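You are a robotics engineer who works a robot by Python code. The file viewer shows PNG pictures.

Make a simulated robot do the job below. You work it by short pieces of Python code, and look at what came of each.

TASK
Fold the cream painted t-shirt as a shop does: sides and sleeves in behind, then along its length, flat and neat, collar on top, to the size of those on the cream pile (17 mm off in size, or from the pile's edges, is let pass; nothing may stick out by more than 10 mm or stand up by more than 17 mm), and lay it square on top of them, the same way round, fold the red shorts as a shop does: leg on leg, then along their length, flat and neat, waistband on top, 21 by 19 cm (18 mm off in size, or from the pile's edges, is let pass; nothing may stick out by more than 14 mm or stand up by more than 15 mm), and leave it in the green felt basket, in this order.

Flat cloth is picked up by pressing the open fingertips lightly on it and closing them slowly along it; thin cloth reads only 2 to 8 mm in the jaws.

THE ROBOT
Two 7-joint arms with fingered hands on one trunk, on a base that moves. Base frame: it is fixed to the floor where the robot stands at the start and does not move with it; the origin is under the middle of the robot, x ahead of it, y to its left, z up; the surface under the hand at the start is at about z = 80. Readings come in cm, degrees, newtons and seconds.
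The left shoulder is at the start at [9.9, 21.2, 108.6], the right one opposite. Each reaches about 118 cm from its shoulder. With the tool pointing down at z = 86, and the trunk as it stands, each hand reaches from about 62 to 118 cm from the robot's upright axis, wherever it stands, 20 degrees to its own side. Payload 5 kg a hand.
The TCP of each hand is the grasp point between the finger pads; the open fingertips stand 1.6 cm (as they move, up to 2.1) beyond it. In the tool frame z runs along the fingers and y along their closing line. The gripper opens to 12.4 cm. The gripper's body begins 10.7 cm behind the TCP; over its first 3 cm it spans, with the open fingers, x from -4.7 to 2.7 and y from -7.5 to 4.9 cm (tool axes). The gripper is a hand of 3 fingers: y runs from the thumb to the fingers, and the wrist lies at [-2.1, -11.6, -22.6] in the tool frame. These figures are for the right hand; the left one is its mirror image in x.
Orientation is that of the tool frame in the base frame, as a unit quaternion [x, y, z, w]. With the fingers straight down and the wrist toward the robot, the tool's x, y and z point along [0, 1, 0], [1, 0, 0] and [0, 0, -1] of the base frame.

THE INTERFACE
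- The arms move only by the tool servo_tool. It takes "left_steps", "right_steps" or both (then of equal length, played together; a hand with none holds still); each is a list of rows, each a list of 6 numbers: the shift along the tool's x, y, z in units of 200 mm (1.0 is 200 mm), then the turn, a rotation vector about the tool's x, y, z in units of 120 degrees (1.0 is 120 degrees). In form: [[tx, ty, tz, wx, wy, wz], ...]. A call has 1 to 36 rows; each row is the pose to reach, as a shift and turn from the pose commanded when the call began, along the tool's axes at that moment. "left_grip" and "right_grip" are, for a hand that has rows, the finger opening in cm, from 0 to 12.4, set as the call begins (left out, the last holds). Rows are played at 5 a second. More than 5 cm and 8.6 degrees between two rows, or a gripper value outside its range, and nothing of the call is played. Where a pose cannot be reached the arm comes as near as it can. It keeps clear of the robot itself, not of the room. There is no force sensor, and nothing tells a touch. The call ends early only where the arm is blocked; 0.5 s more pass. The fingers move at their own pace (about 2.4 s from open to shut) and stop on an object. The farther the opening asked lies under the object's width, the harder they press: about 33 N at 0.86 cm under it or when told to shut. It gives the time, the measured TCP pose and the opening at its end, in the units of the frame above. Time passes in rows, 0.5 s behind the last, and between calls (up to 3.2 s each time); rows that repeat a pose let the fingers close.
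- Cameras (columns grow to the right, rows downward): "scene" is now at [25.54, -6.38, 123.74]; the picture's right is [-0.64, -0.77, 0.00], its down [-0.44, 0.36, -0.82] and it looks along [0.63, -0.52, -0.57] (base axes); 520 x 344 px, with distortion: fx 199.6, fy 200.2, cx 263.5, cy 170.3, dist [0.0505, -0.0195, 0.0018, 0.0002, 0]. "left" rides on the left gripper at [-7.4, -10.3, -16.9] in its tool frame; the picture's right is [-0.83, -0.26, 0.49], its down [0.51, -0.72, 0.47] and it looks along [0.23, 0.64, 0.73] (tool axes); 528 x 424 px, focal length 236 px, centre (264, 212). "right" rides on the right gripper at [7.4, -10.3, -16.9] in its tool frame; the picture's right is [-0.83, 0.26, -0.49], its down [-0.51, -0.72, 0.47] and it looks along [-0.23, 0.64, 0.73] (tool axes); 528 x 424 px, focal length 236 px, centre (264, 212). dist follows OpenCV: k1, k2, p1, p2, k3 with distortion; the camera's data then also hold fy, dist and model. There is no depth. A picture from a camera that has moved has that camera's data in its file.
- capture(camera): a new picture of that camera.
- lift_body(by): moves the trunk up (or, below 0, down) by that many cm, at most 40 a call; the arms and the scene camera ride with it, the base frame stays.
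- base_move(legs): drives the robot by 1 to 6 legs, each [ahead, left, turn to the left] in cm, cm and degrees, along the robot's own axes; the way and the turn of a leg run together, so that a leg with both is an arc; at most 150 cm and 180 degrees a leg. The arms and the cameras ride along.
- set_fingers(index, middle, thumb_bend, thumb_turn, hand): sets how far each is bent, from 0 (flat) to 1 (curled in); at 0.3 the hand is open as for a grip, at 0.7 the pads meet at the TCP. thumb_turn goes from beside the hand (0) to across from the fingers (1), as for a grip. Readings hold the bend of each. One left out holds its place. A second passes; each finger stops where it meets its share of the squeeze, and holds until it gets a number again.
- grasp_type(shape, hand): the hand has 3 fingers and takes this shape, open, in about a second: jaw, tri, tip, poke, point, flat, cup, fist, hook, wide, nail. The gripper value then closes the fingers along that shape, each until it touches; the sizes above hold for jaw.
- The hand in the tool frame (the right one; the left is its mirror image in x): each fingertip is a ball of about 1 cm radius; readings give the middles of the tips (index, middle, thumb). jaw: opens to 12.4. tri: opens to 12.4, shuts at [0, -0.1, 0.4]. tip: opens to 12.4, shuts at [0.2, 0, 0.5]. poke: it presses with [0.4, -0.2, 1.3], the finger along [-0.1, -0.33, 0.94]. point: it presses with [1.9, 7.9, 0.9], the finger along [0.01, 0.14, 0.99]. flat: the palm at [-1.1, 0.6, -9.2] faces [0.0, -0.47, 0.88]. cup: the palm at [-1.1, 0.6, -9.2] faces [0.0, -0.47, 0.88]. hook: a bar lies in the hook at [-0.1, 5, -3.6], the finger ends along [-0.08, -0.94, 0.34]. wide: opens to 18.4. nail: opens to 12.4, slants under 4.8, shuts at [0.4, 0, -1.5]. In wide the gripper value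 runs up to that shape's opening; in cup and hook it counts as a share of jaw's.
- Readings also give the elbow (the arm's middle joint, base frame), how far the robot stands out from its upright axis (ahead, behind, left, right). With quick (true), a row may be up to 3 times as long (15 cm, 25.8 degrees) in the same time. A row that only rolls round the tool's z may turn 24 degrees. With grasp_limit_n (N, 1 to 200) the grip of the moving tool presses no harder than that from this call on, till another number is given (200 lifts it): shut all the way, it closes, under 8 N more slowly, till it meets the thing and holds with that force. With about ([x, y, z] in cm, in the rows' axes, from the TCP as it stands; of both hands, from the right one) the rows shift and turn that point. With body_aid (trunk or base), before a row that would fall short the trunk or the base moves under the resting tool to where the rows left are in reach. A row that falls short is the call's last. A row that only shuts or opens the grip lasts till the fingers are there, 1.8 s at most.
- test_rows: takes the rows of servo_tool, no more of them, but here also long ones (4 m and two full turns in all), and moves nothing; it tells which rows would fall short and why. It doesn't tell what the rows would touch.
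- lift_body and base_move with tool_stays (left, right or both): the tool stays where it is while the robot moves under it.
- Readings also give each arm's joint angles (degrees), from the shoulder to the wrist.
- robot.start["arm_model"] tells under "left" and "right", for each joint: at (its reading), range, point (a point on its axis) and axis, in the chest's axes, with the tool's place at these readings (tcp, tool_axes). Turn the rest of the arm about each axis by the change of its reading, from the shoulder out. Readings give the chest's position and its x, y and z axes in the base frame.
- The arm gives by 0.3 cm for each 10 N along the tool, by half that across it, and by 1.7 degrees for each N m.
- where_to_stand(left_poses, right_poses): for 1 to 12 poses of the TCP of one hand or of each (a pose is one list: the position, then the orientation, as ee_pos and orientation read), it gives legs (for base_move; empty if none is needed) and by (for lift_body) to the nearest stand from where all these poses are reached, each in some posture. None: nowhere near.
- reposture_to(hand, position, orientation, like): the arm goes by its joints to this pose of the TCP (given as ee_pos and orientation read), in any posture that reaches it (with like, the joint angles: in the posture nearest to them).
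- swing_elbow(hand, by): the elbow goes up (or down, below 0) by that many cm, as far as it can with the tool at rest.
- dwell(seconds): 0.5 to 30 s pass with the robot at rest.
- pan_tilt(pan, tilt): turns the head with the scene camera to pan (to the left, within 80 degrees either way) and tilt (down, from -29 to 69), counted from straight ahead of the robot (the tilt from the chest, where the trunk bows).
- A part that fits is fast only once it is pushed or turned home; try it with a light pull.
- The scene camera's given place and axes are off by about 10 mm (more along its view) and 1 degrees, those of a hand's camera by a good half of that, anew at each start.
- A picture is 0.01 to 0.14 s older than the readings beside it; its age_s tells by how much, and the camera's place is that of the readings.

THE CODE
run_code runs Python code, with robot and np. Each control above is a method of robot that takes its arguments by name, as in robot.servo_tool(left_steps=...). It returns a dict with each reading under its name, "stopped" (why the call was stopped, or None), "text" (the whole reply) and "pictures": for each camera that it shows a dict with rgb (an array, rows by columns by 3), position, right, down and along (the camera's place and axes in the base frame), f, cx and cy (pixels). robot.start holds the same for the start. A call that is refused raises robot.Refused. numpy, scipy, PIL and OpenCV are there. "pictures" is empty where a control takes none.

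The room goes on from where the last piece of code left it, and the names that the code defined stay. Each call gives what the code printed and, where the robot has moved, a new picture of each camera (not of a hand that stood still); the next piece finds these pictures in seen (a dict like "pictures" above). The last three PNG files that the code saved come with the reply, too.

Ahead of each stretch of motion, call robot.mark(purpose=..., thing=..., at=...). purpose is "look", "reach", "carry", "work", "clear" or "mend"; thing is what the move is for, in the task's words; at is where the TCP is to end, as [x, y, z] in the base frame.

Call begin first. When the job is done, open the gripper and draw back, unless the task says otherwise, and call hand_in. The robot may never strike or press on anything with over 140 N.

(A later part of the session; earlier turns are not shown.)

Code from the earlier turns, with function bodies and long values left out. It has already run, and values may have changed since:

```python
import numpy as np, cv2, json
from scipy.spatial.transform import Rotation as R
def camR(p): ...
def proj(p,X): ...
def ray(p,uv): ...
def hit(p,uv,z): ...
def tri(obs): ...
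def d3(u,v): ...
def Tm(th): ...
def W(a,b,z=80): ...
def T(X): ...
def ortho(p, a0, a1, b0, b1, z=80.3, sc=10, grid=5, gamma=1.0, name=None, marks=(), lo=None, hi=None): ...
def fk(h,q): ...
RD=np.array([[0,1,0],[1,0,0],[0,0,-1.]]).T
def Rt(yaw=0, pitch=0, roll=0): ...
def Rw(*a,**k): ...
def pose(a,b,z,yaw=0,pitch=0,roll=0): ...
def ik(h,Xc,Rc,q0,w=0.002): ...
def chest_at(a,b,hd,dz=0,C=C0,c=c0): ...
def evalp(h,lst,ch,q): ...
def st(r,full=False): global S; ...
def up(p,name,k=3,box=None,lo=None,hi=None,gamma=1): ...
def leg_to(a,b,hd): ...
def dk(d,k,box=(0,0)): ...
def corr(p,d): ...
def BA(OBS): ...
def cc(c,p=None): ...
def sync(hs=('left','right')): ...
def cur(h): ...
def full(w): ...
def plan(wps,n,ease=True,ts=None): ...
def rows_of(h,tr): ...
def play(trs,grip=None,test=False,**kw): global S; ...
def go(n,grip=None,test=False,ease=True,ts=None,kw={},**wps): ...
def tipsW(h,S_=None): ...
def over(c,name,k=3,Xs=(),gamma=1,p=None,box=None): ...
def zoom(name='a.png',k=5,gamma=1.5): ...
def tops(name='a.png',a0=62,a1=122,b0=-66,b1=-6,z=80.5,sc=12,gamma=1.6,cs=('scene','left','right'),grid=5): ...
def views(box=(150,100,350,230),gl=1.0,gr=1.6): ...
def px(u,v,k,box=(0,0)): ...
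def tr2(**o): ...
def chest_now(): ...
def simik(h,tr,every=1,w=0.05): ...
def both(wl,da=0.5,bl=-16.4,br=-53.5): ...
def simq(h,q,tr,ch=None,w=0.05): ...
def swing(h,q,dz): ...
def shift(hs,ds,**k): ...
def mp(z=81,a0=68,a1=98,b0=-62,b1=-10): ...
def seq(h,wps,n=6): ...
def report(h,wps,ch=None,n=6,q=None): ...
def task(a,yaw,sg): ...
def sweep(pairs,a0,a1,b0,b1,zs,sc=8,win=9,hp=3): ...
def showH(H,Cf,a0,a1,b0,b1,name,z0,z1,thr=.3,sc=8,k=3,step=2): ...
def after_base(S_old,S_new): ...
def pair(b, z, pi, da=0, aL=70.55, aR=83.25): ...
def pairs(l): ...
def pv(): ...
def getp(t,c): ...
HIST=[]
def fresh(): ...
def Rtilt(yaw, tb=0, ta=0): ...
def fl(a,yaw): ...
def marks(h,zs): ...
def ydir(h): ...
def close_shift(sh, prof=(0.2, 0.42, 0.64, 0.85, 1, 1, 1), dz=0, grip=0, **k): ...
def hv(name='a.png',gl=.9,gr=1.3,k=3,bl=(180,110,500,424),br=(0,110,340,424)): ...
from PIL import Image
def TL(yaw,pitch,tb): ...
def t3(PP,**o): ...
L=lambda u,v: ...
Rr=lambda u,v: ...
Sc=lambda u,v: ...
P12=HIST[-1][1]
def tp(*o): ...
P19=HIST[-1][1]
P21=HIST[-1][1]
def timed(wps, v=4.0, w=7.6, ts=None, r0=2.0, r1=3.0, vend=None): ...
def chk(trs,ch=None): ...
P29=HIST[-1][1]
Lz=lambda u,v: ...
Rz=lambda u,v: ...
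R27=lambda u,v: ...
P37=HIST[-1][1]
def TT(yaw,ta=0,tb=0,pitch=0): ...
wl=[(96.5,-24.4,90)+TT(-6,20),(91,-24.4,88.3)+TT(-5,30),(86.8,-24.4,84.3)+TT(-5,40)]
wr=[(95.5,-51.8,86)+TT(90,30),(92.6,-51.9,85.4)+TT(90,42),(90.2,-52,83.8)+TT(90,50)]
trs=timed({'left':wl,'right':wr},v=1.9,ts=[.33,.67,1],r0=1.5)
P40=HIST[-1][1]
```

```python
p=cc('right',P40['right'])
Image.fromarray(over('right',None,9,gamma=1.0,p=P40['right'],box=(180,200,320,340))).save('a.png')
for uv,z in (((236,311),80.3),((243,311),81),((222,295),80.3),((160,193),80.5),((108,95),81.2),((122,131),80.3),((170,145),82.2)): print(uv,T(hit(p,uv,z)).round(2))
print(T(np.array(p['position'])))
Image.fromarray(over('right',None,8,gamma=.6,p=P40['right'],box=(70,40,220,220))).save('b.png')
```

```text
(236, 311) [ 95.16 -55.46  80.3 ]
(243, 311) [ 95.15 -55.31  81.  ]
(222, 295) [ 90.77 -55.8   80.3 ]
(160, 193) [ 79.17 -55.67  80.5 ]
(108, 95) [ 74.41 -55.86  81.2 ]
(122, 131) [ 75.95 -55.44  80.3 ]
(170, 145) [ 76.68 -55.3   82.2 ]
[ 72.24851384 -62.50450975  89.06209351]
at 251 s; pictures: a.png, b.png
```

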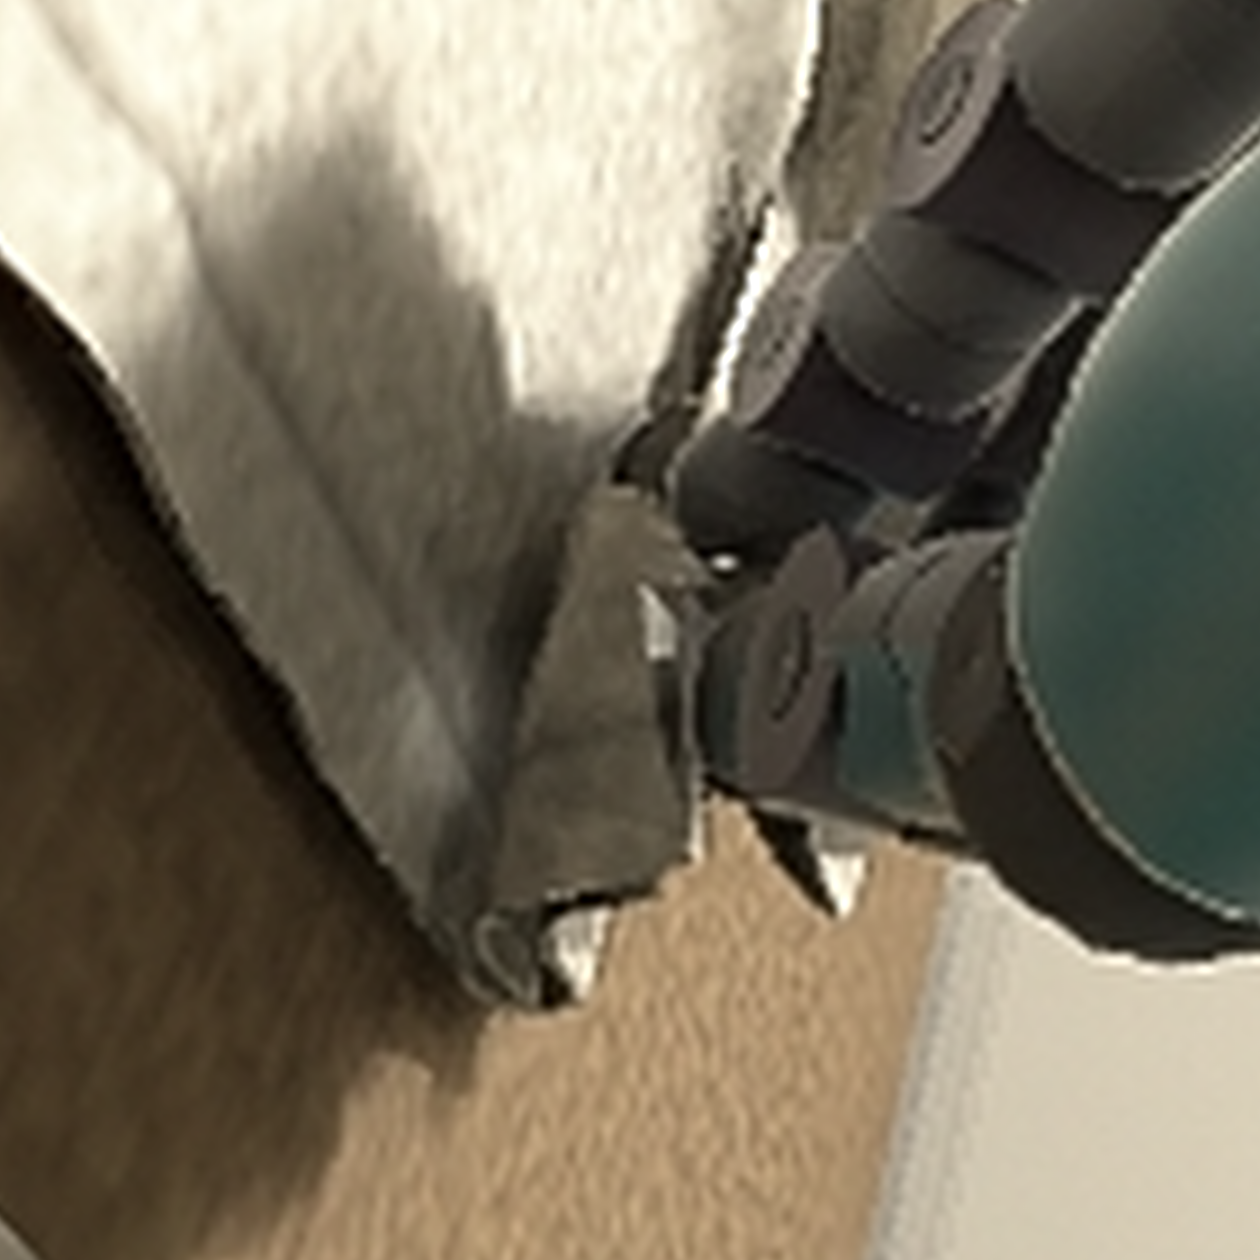

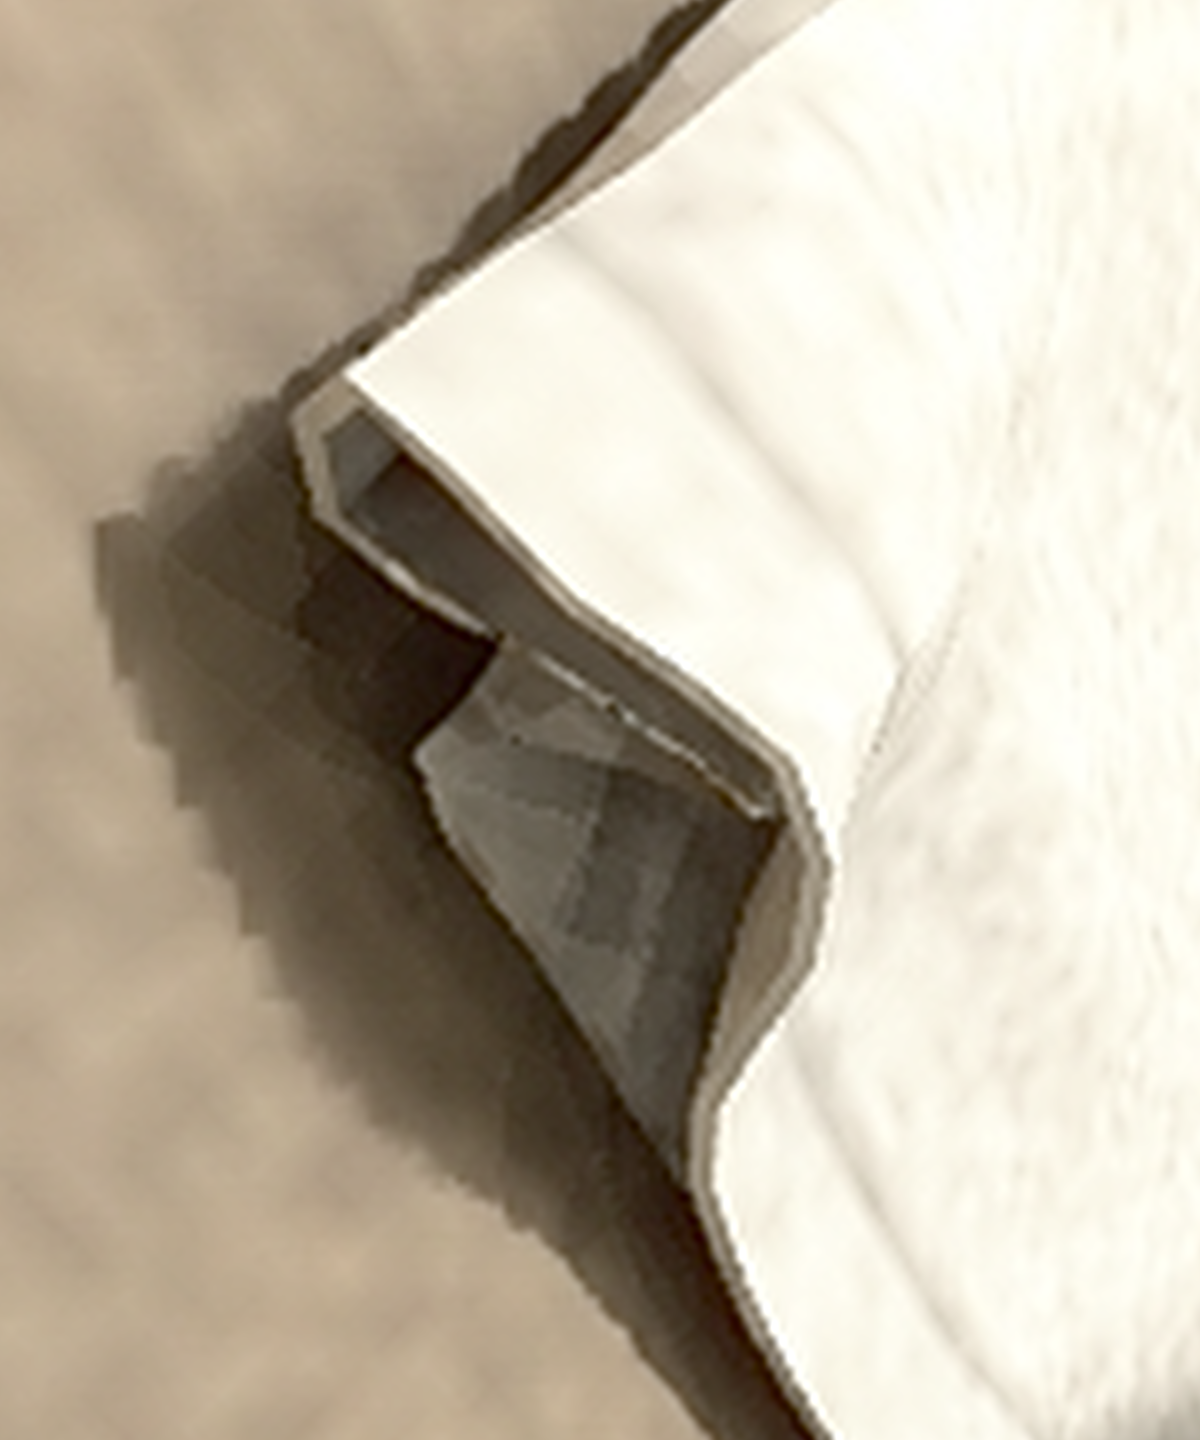

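```python
trs=timed({'left':[(85.0,-24.5,83.3)+TT(-5,42)],'right':[(89.6,-52.2,83.4)+TT(90,50)]},v=1.0,r0=1,r1=1.5); chk(trs)
play(trs)
fresh(); P41=HIST[-1][1]
robot.mark(purpose='clear',thing='cream painted t-shirt',at=[float(x) for x in W(80,-23,92)])
trs=plan({'left':[(84.8,-24.5,83.5)+TT(-5,42),(82.8,-24.5,86)+TT(-5,36),(80,-22,93)+TT(-12,12)],'right':[(89.3,-52.2,83.5)+TT(90,50),(86.5,-52.4,85.6)+TT(90,45),(83,-57,92)+TT(90,18)]},11,ts=[.22,.52,1]); chk(trs)
play(trs,grip=3.0)
fresh(); P42=HIST[-1][1]
Image.fromarray(np.hstack([over('left',None,2,gamma=1.2,box=(60,0,528,424)),over('right',None,2,gamma=1.4,box=(0,0,500,424))])).save('a.png')
ortho(cc('scene'),62,106,-62,-8,z=81.3,sc=22,grid=2,gamma=1.5,name='c.png');
```

```text
left 4 rows; maxstep 1.0 |q6|min 76.0 err 0.0 marg 28.0 end [  97.   35. -119.  110.  -22.  -79.  115.] elb [ 56.  16. 116.]
right 4 rows; maxstep 0.0 |q6|min 25.0 err 0.0 marg 44.0 end [ 62.  55. -58. 100.  74. -25. -78.] elb [ 38. -88. 107.]
t 255.7 stopped None wall 71s ["left joints allow a turn about the tool's z of", "right joints allow a turn about the tool's z of"]
  left [ 85.1  -24.35  83.17] err [ 0.1   0.15 -0.13] rot [ 0.2 -0.3 -0.1] w 0.01 tipz [82.96 82.91 82.06] tips [[-0.76, 0.31, 0.51], [1.59, 0.09, 0.54], [0.08, -1.27, 0.36]] elb [ 56.  16. 116.] q [  97.   35. -119.  110.  -22.  -78.  115.]
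  right [ 89.67 -52.18  83.42] err [0.07 0.02 0.02] rot [ 0.3  0.1 -0.2] w 0.0 tipz [82.4  84.42 83.28] tips [[0.82, 0.54, 0.6], [-1.6, 0.3, 0.34], [-0.15, -1.15, 0.41]] elb [ 38. -88. 107.] q [ 62.  55. -58. 100.  74. -25. -78.]
left 11 rows; maxstep 10.0 |q6|min 62.0 err 0.1 marg 22.0 end [ 116.   44. -115.  122.   26.  -62.   90.] elb [ 54.  22. 129.]
right 11 rows; maxstep 8.0 |q6|min 25.0 err 0.1 marg 39.0 end [ 74.  59. -56.  99.  96. -60. -68.] elb [ 40. -90. 113.]
t 259.9 stopped None wall 35s ["left joints allow a turn about the tool's z of", "right joints allow a turn about the tool's z of"]
  left [ 79.99 -21.94  93.13] err [-0.01  0.06  0.13] rot [-0.  -0.   0.3] w 3.04 tipz [93.06 93.18 92.2 ] tips [[-0.8, 2.48, 0.55], [1.66, 2.45, 0.53], [0.03, -2.53, 0.43]] elb [ 54.  22. 130.] q [ 118.   44. -117.  122.   26.  -61.   91.]
  right [ 83.06 -57.06  92.04] err [ 0.06 -0.06  0.04] rot [ 0.2 -0.1 -0. ] w 3.15 tipz [91.27 92.01 91.72] tips [[0.82, 2.52, 0.53], [-1.47, 2.46, 0.5], [0.06, -2.49, 0.33]] elb [ 40. -91. 113.] q [ 74.  59. -56.  99.  96. -60. -68.]
at 260 s; pictures: scene, right, left, a.png, c.png
```

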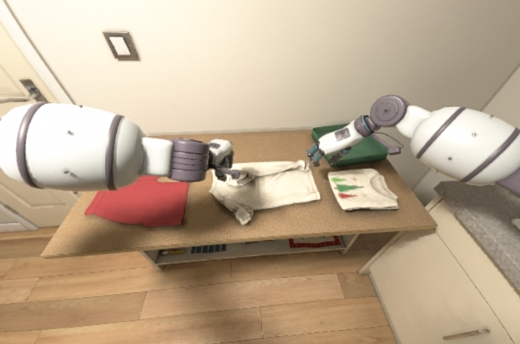

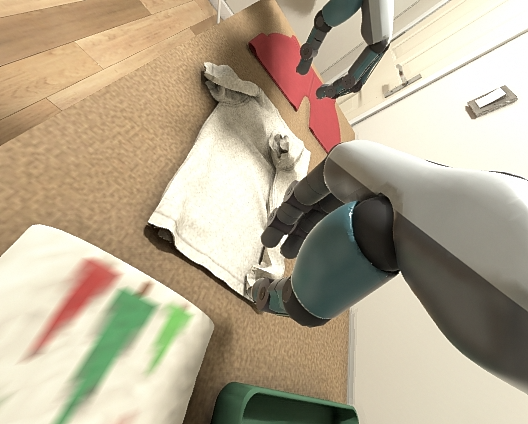

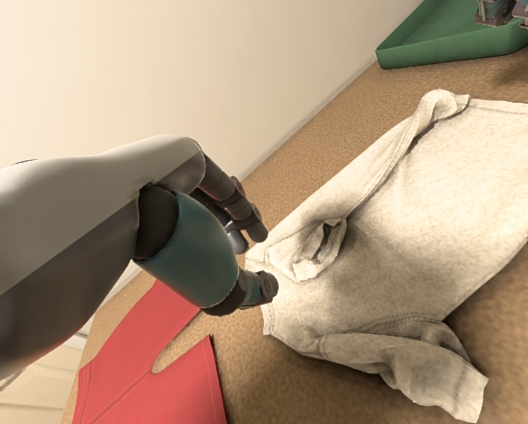

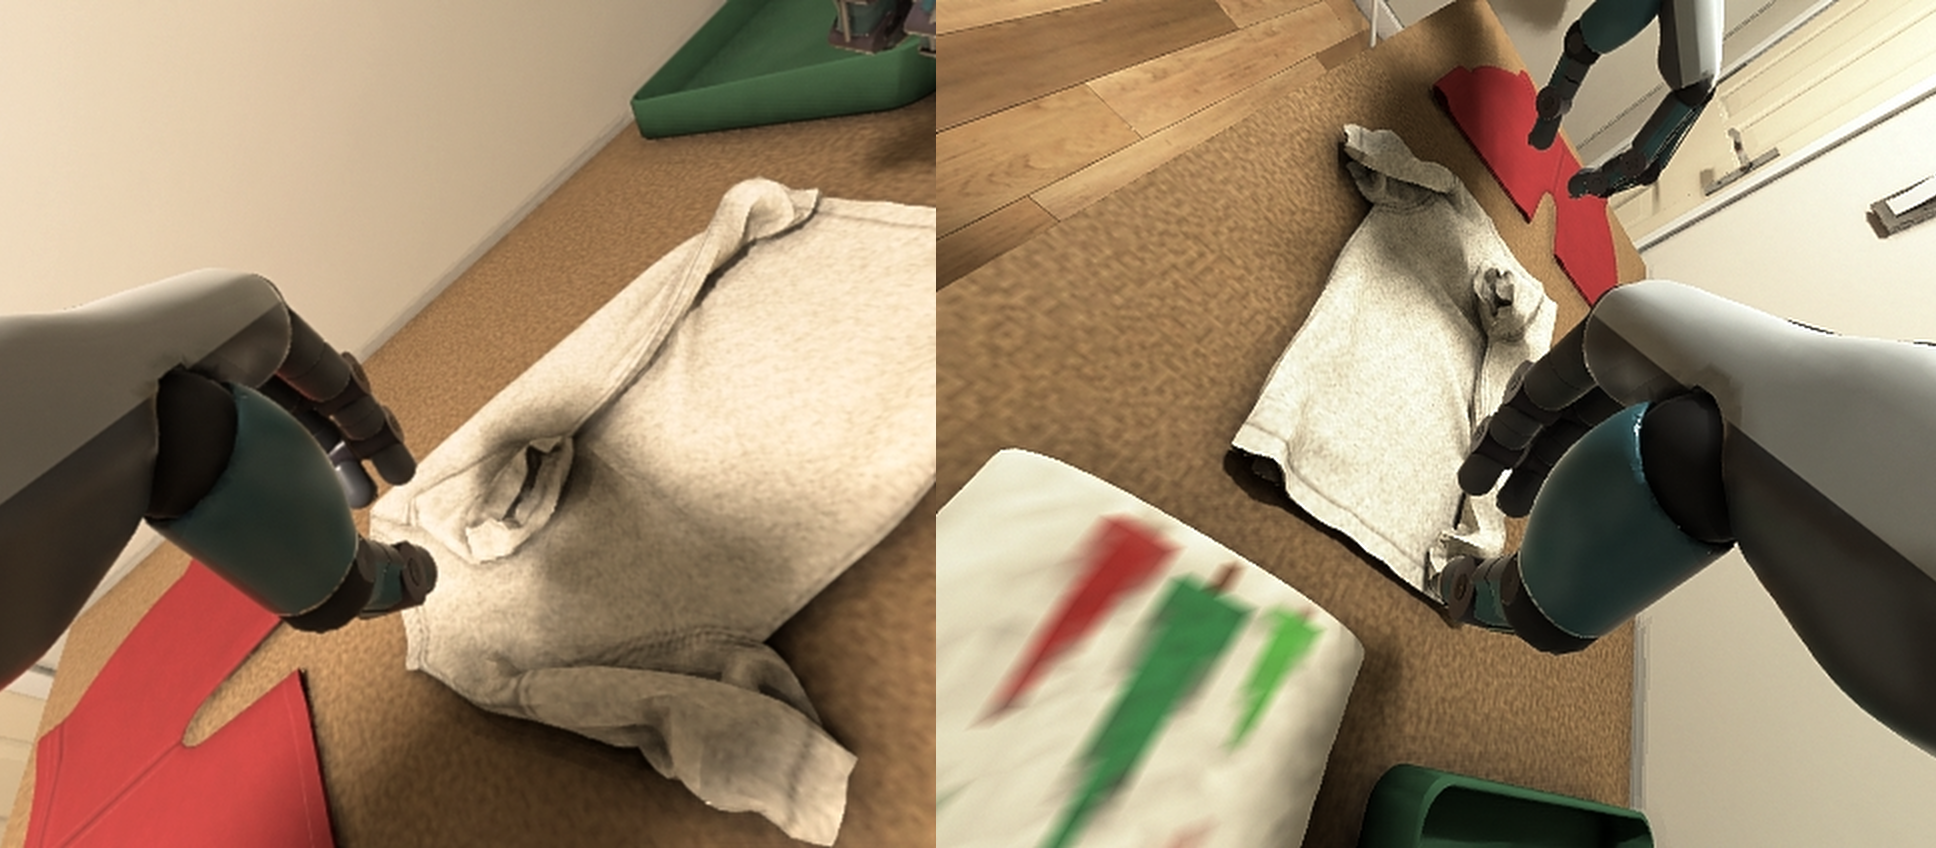

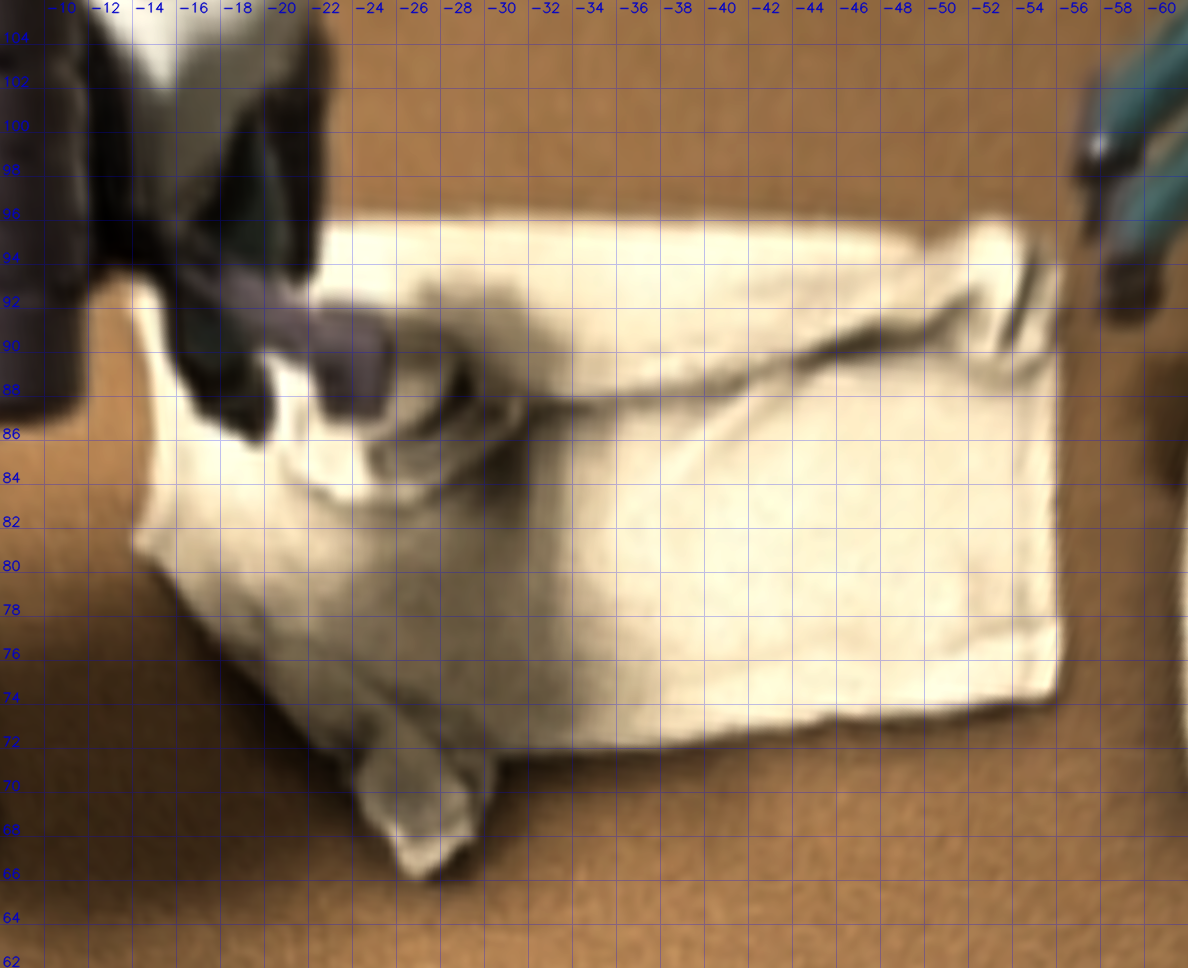

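```python
fresh(); P42=HIST[-1][1]
Image.fromarray(np.hstack([over('left',None,10,gamma=1.8,box=(390,70,490,160)),over('left',None,10,gamma=1.5,box=(255,205,355,295))])).save('a.png')
Image.fromarray(np.hstack([over('right',None,10,gamma=1.8,box=(215,225,305,315)),over('right',None,10,gamma=1.5,box=(245,105,335,195))])).save('b.png')
Image.fromarray(np.hstack([over('left',None,5,gamma=1.0,box=(270,280,510,424)),over('right',None,8,gamma=1.0,box=(185,40,275,130))])).save('c.png')
```

```text
at 260 s; pictures: a.png, b.png, c.png
```

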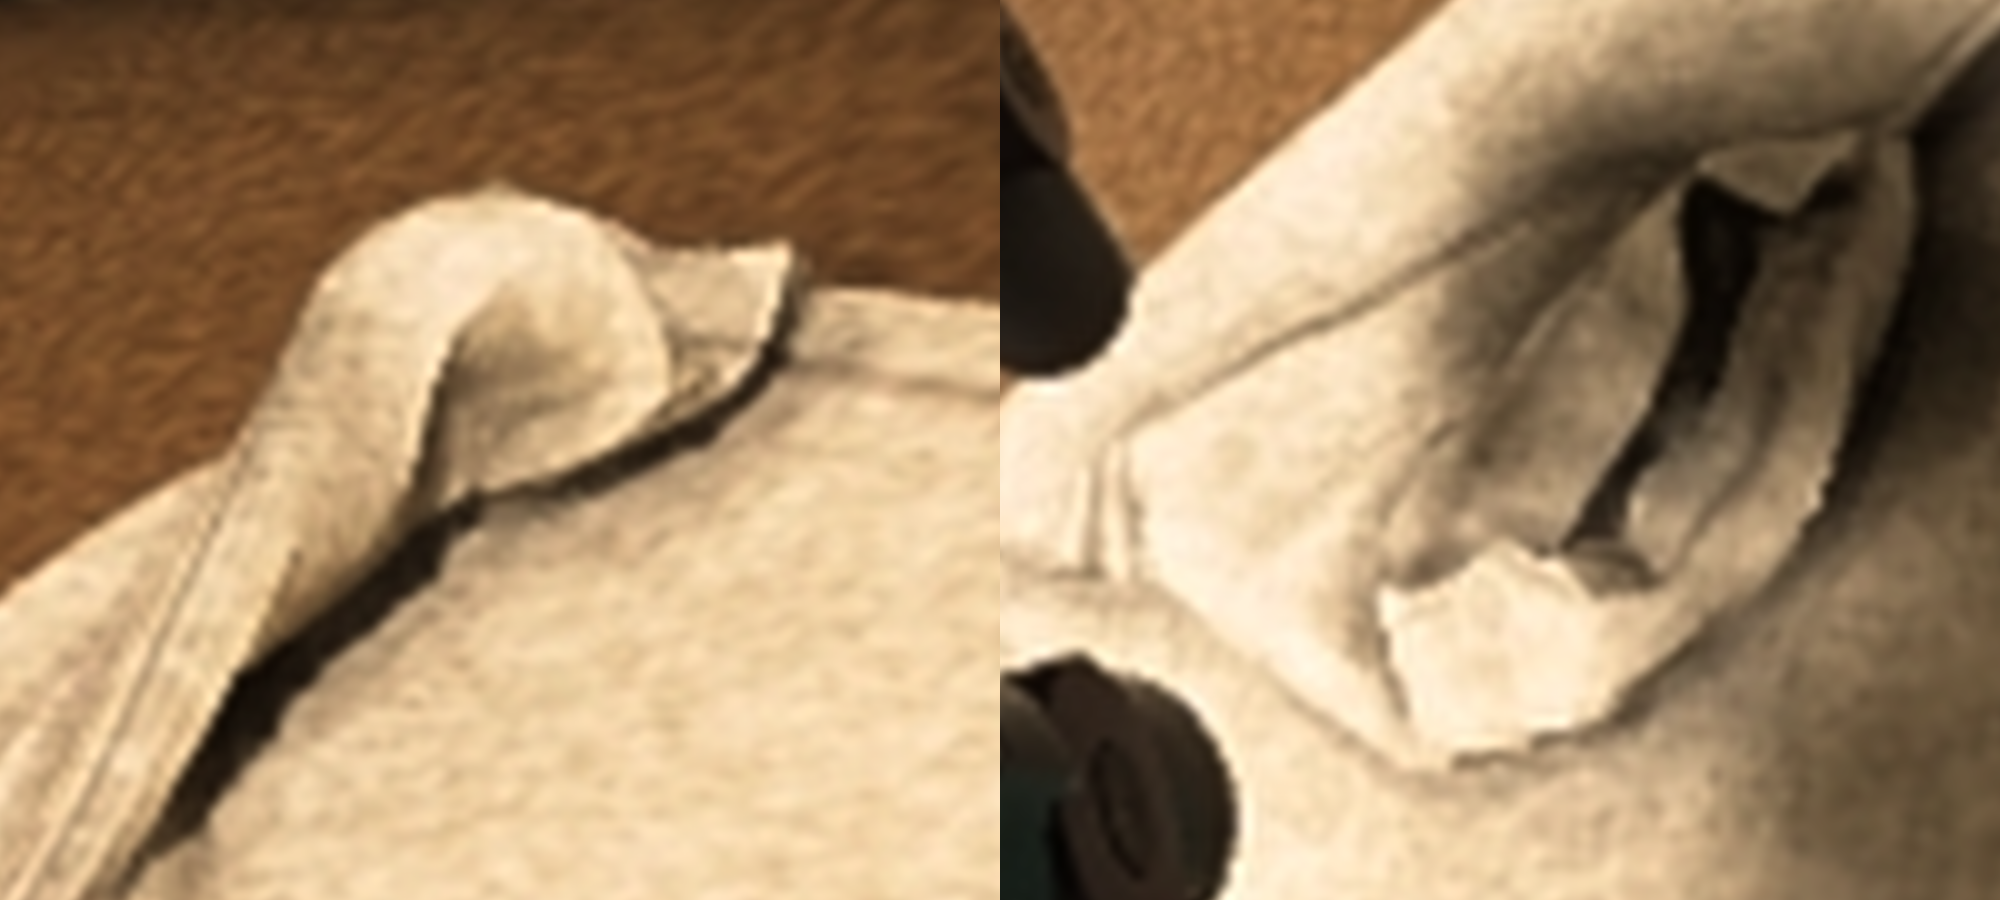

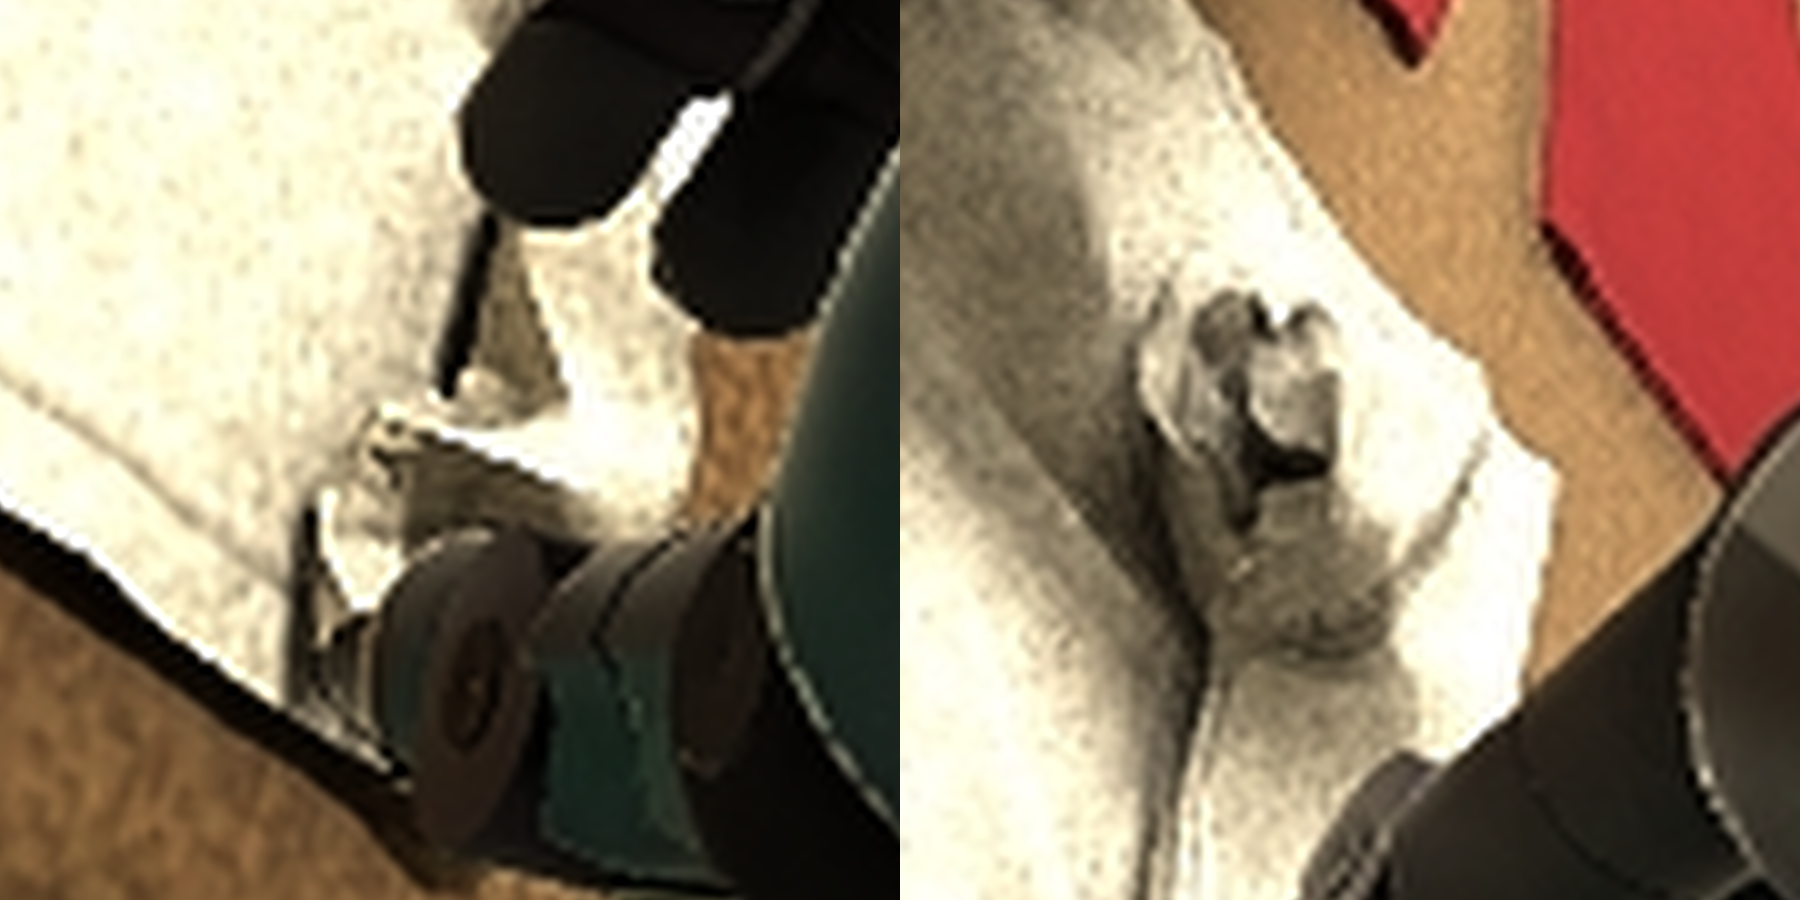

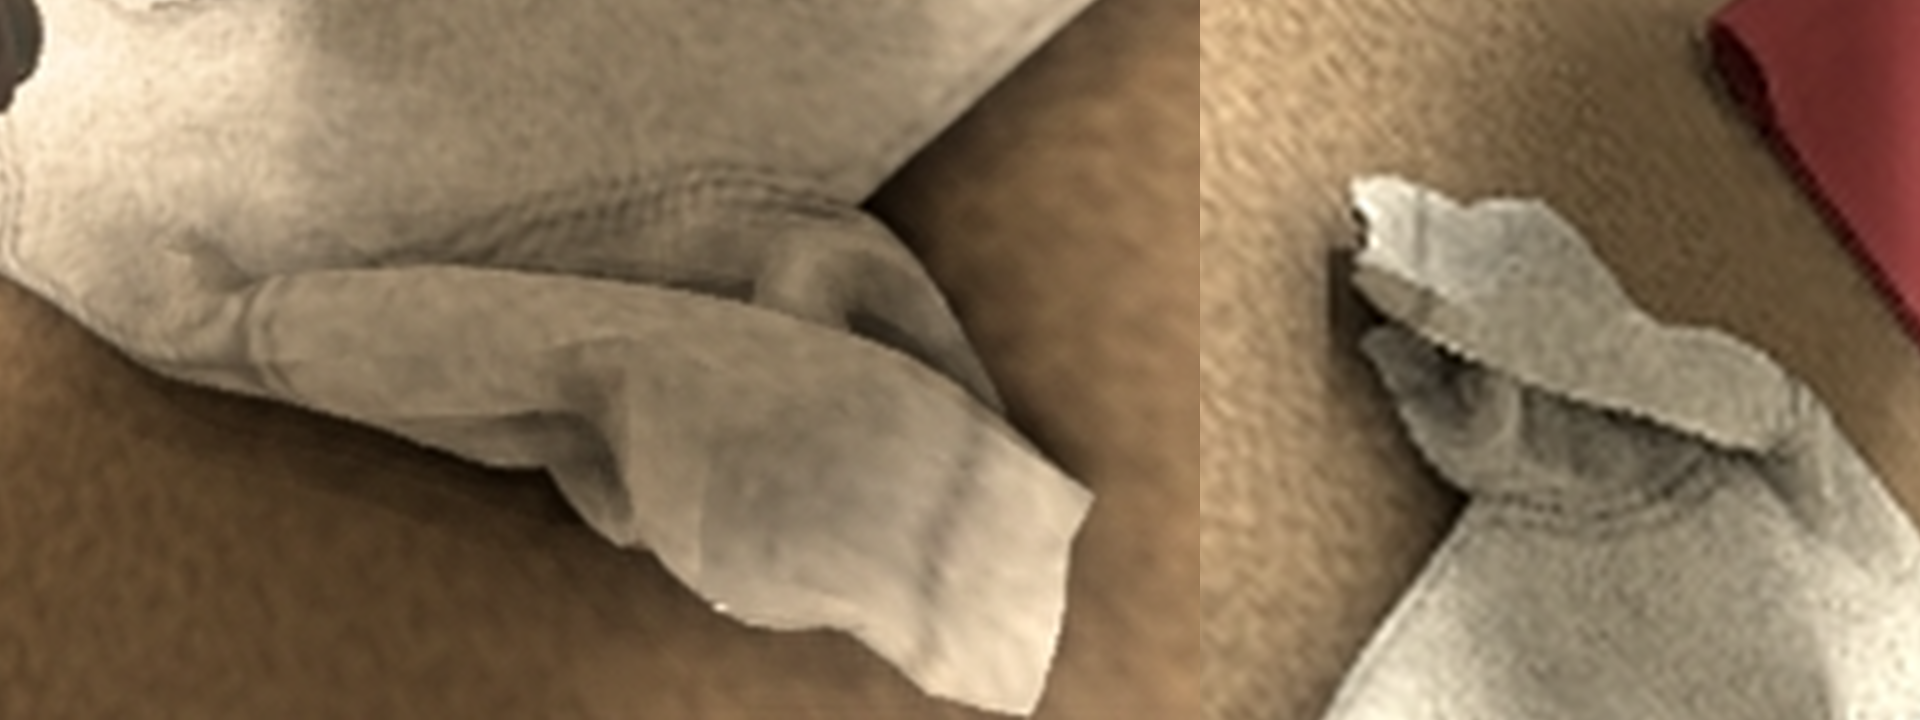

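```python
Image.fromarray(np.hstack([over('right',None,16,gamma=.45,p=P42['right'],box=(135,200,195,260)),over('right',None,8,gamma=.45,p=P41['right'],box=(80,70,200,190))])).save('a.png')
Image.fromarray(np.hstack([over('left',None,10,gamma=1.6,p=P19['left'],box=(360,70,455,165)),over('left',None,10,gamma=1.6,p=P21['left'],box=(225,40,320,135))])).save('b.png')
Image.fromarray(np.hstack([over('right',None,8,gamma=.8,p=P29['right'],box=(0,90,100,210)),over('left',None,9,gamma=1.6,p=P12['left'],box=(410,170,528,277))[:960]])).save('c.png')
```

```text
at 260 s; pictures: a.png, b.png, c.png
```

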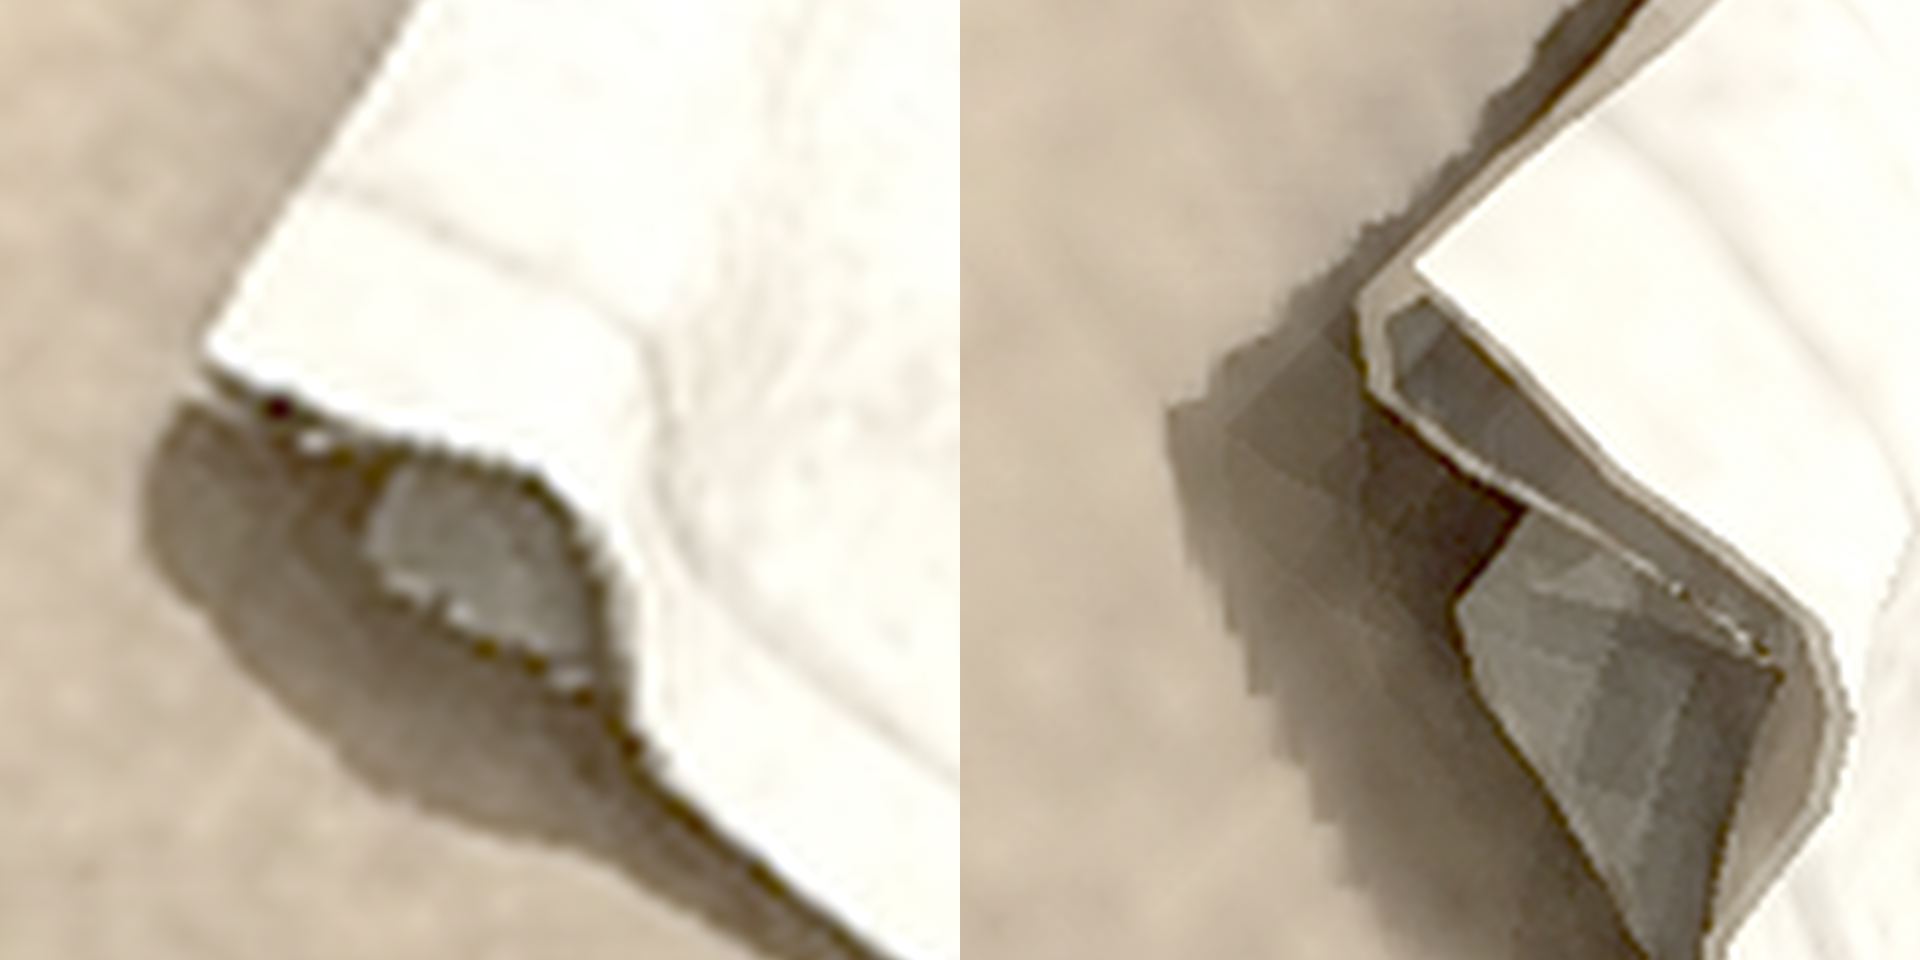

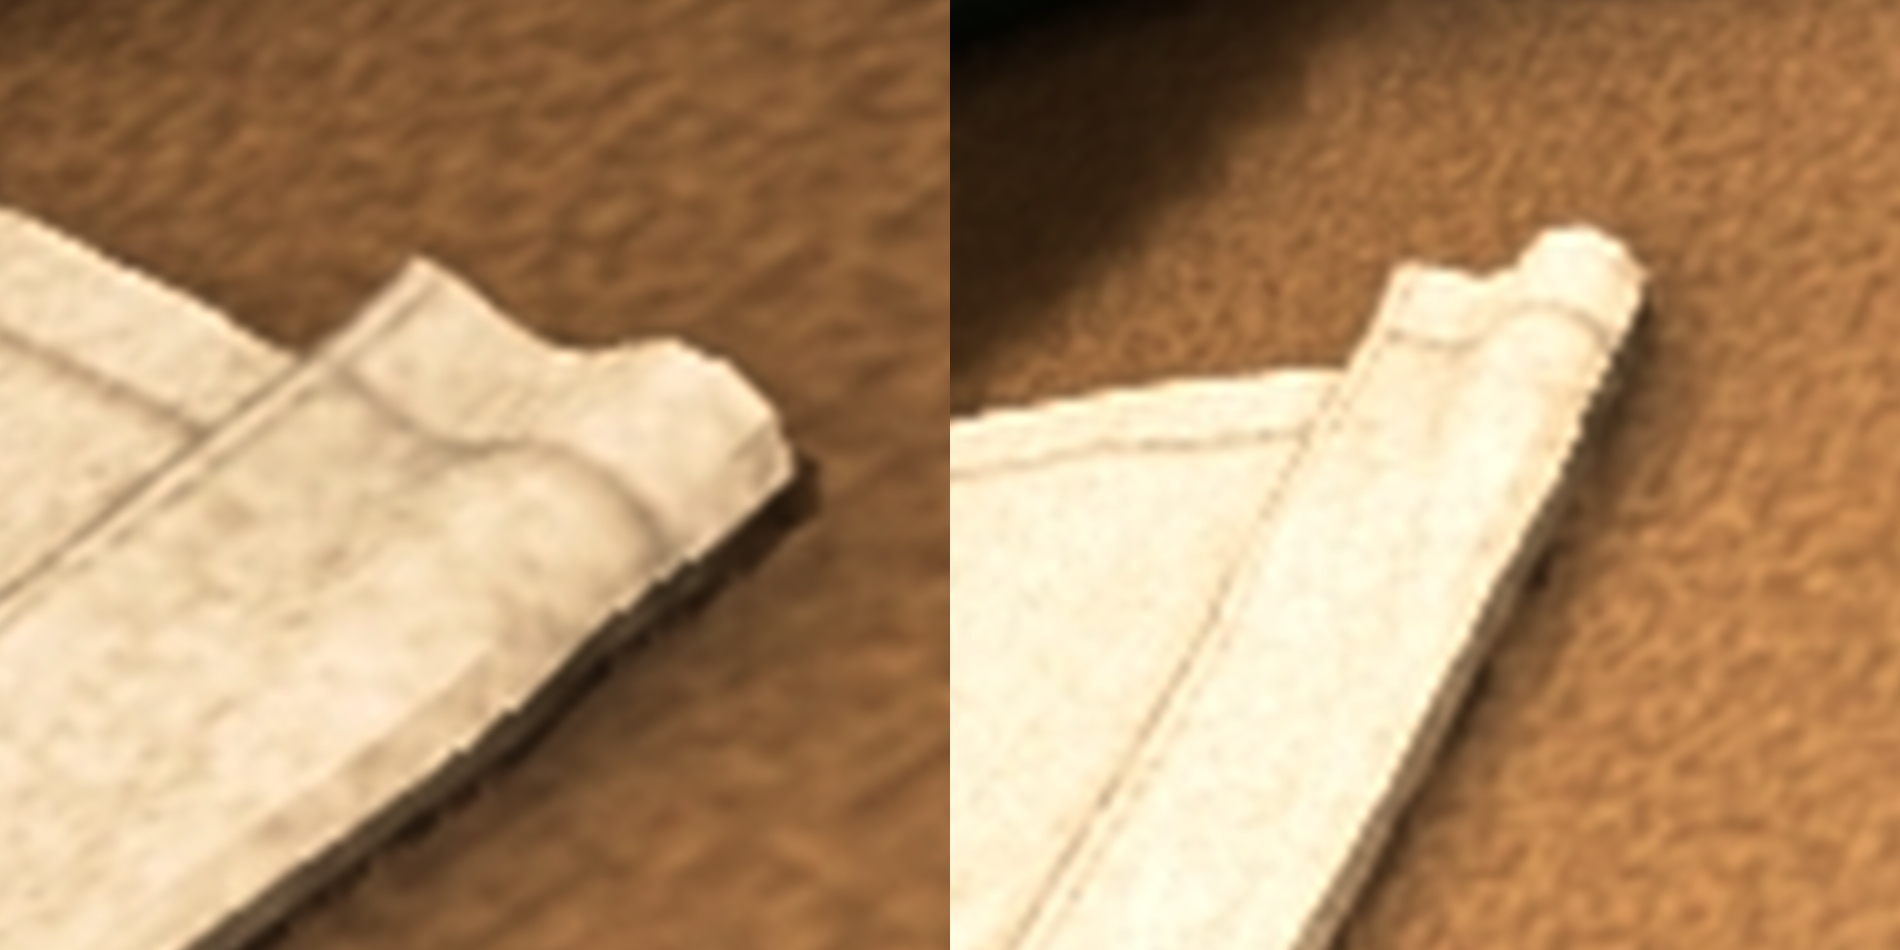

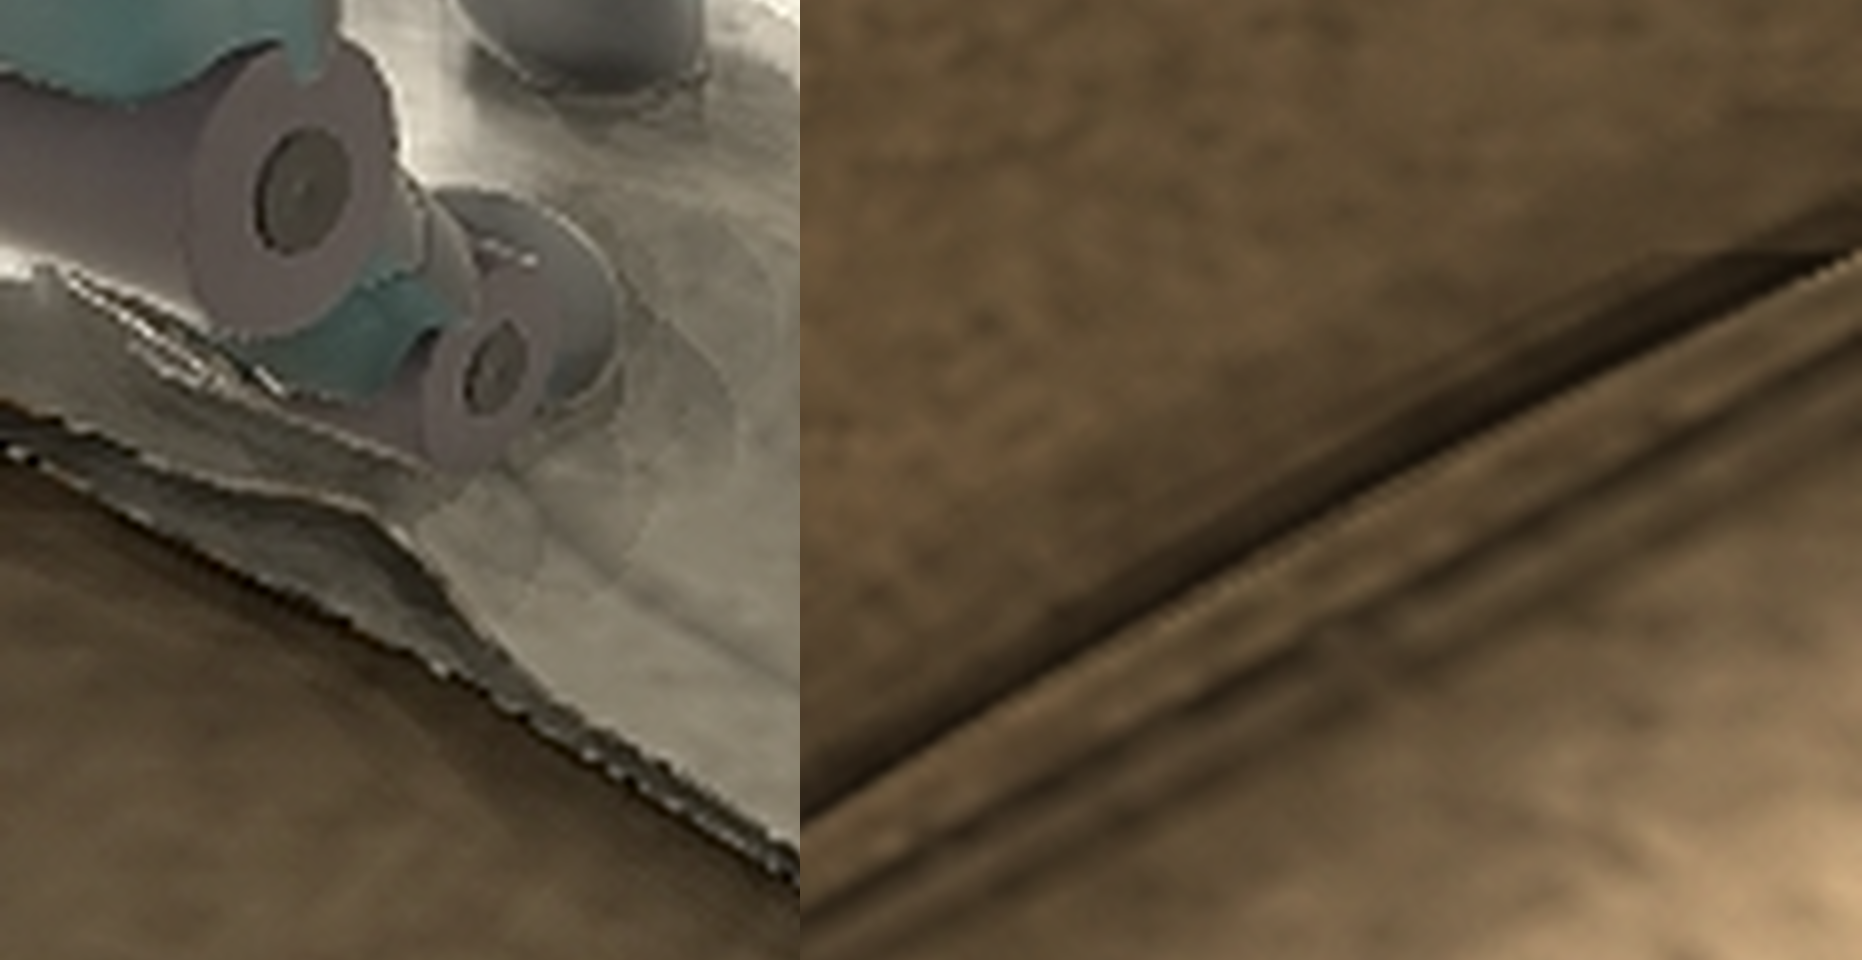

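```python
fresh(); P43={k:dict(v) for k,v in seen.items()}
Image.fromarray(over('scene',None,3,gamma=1.2)).save('a.png')
Image.fromarray(over('left',None,3,gamma=1.2)).save('b.png')
Image.fromarray(over('right',None,3,gamma=1.2)).save('c.png')
print(cur('left').round(1),cur('right').round(1))
```

```text
[ 80.  -22.   93.  -12.3  11.7   2.5] [ 83. -57.  92.  90.  -0. -18.]
at 260 s; pictures: a.png, b.png, c.png
```

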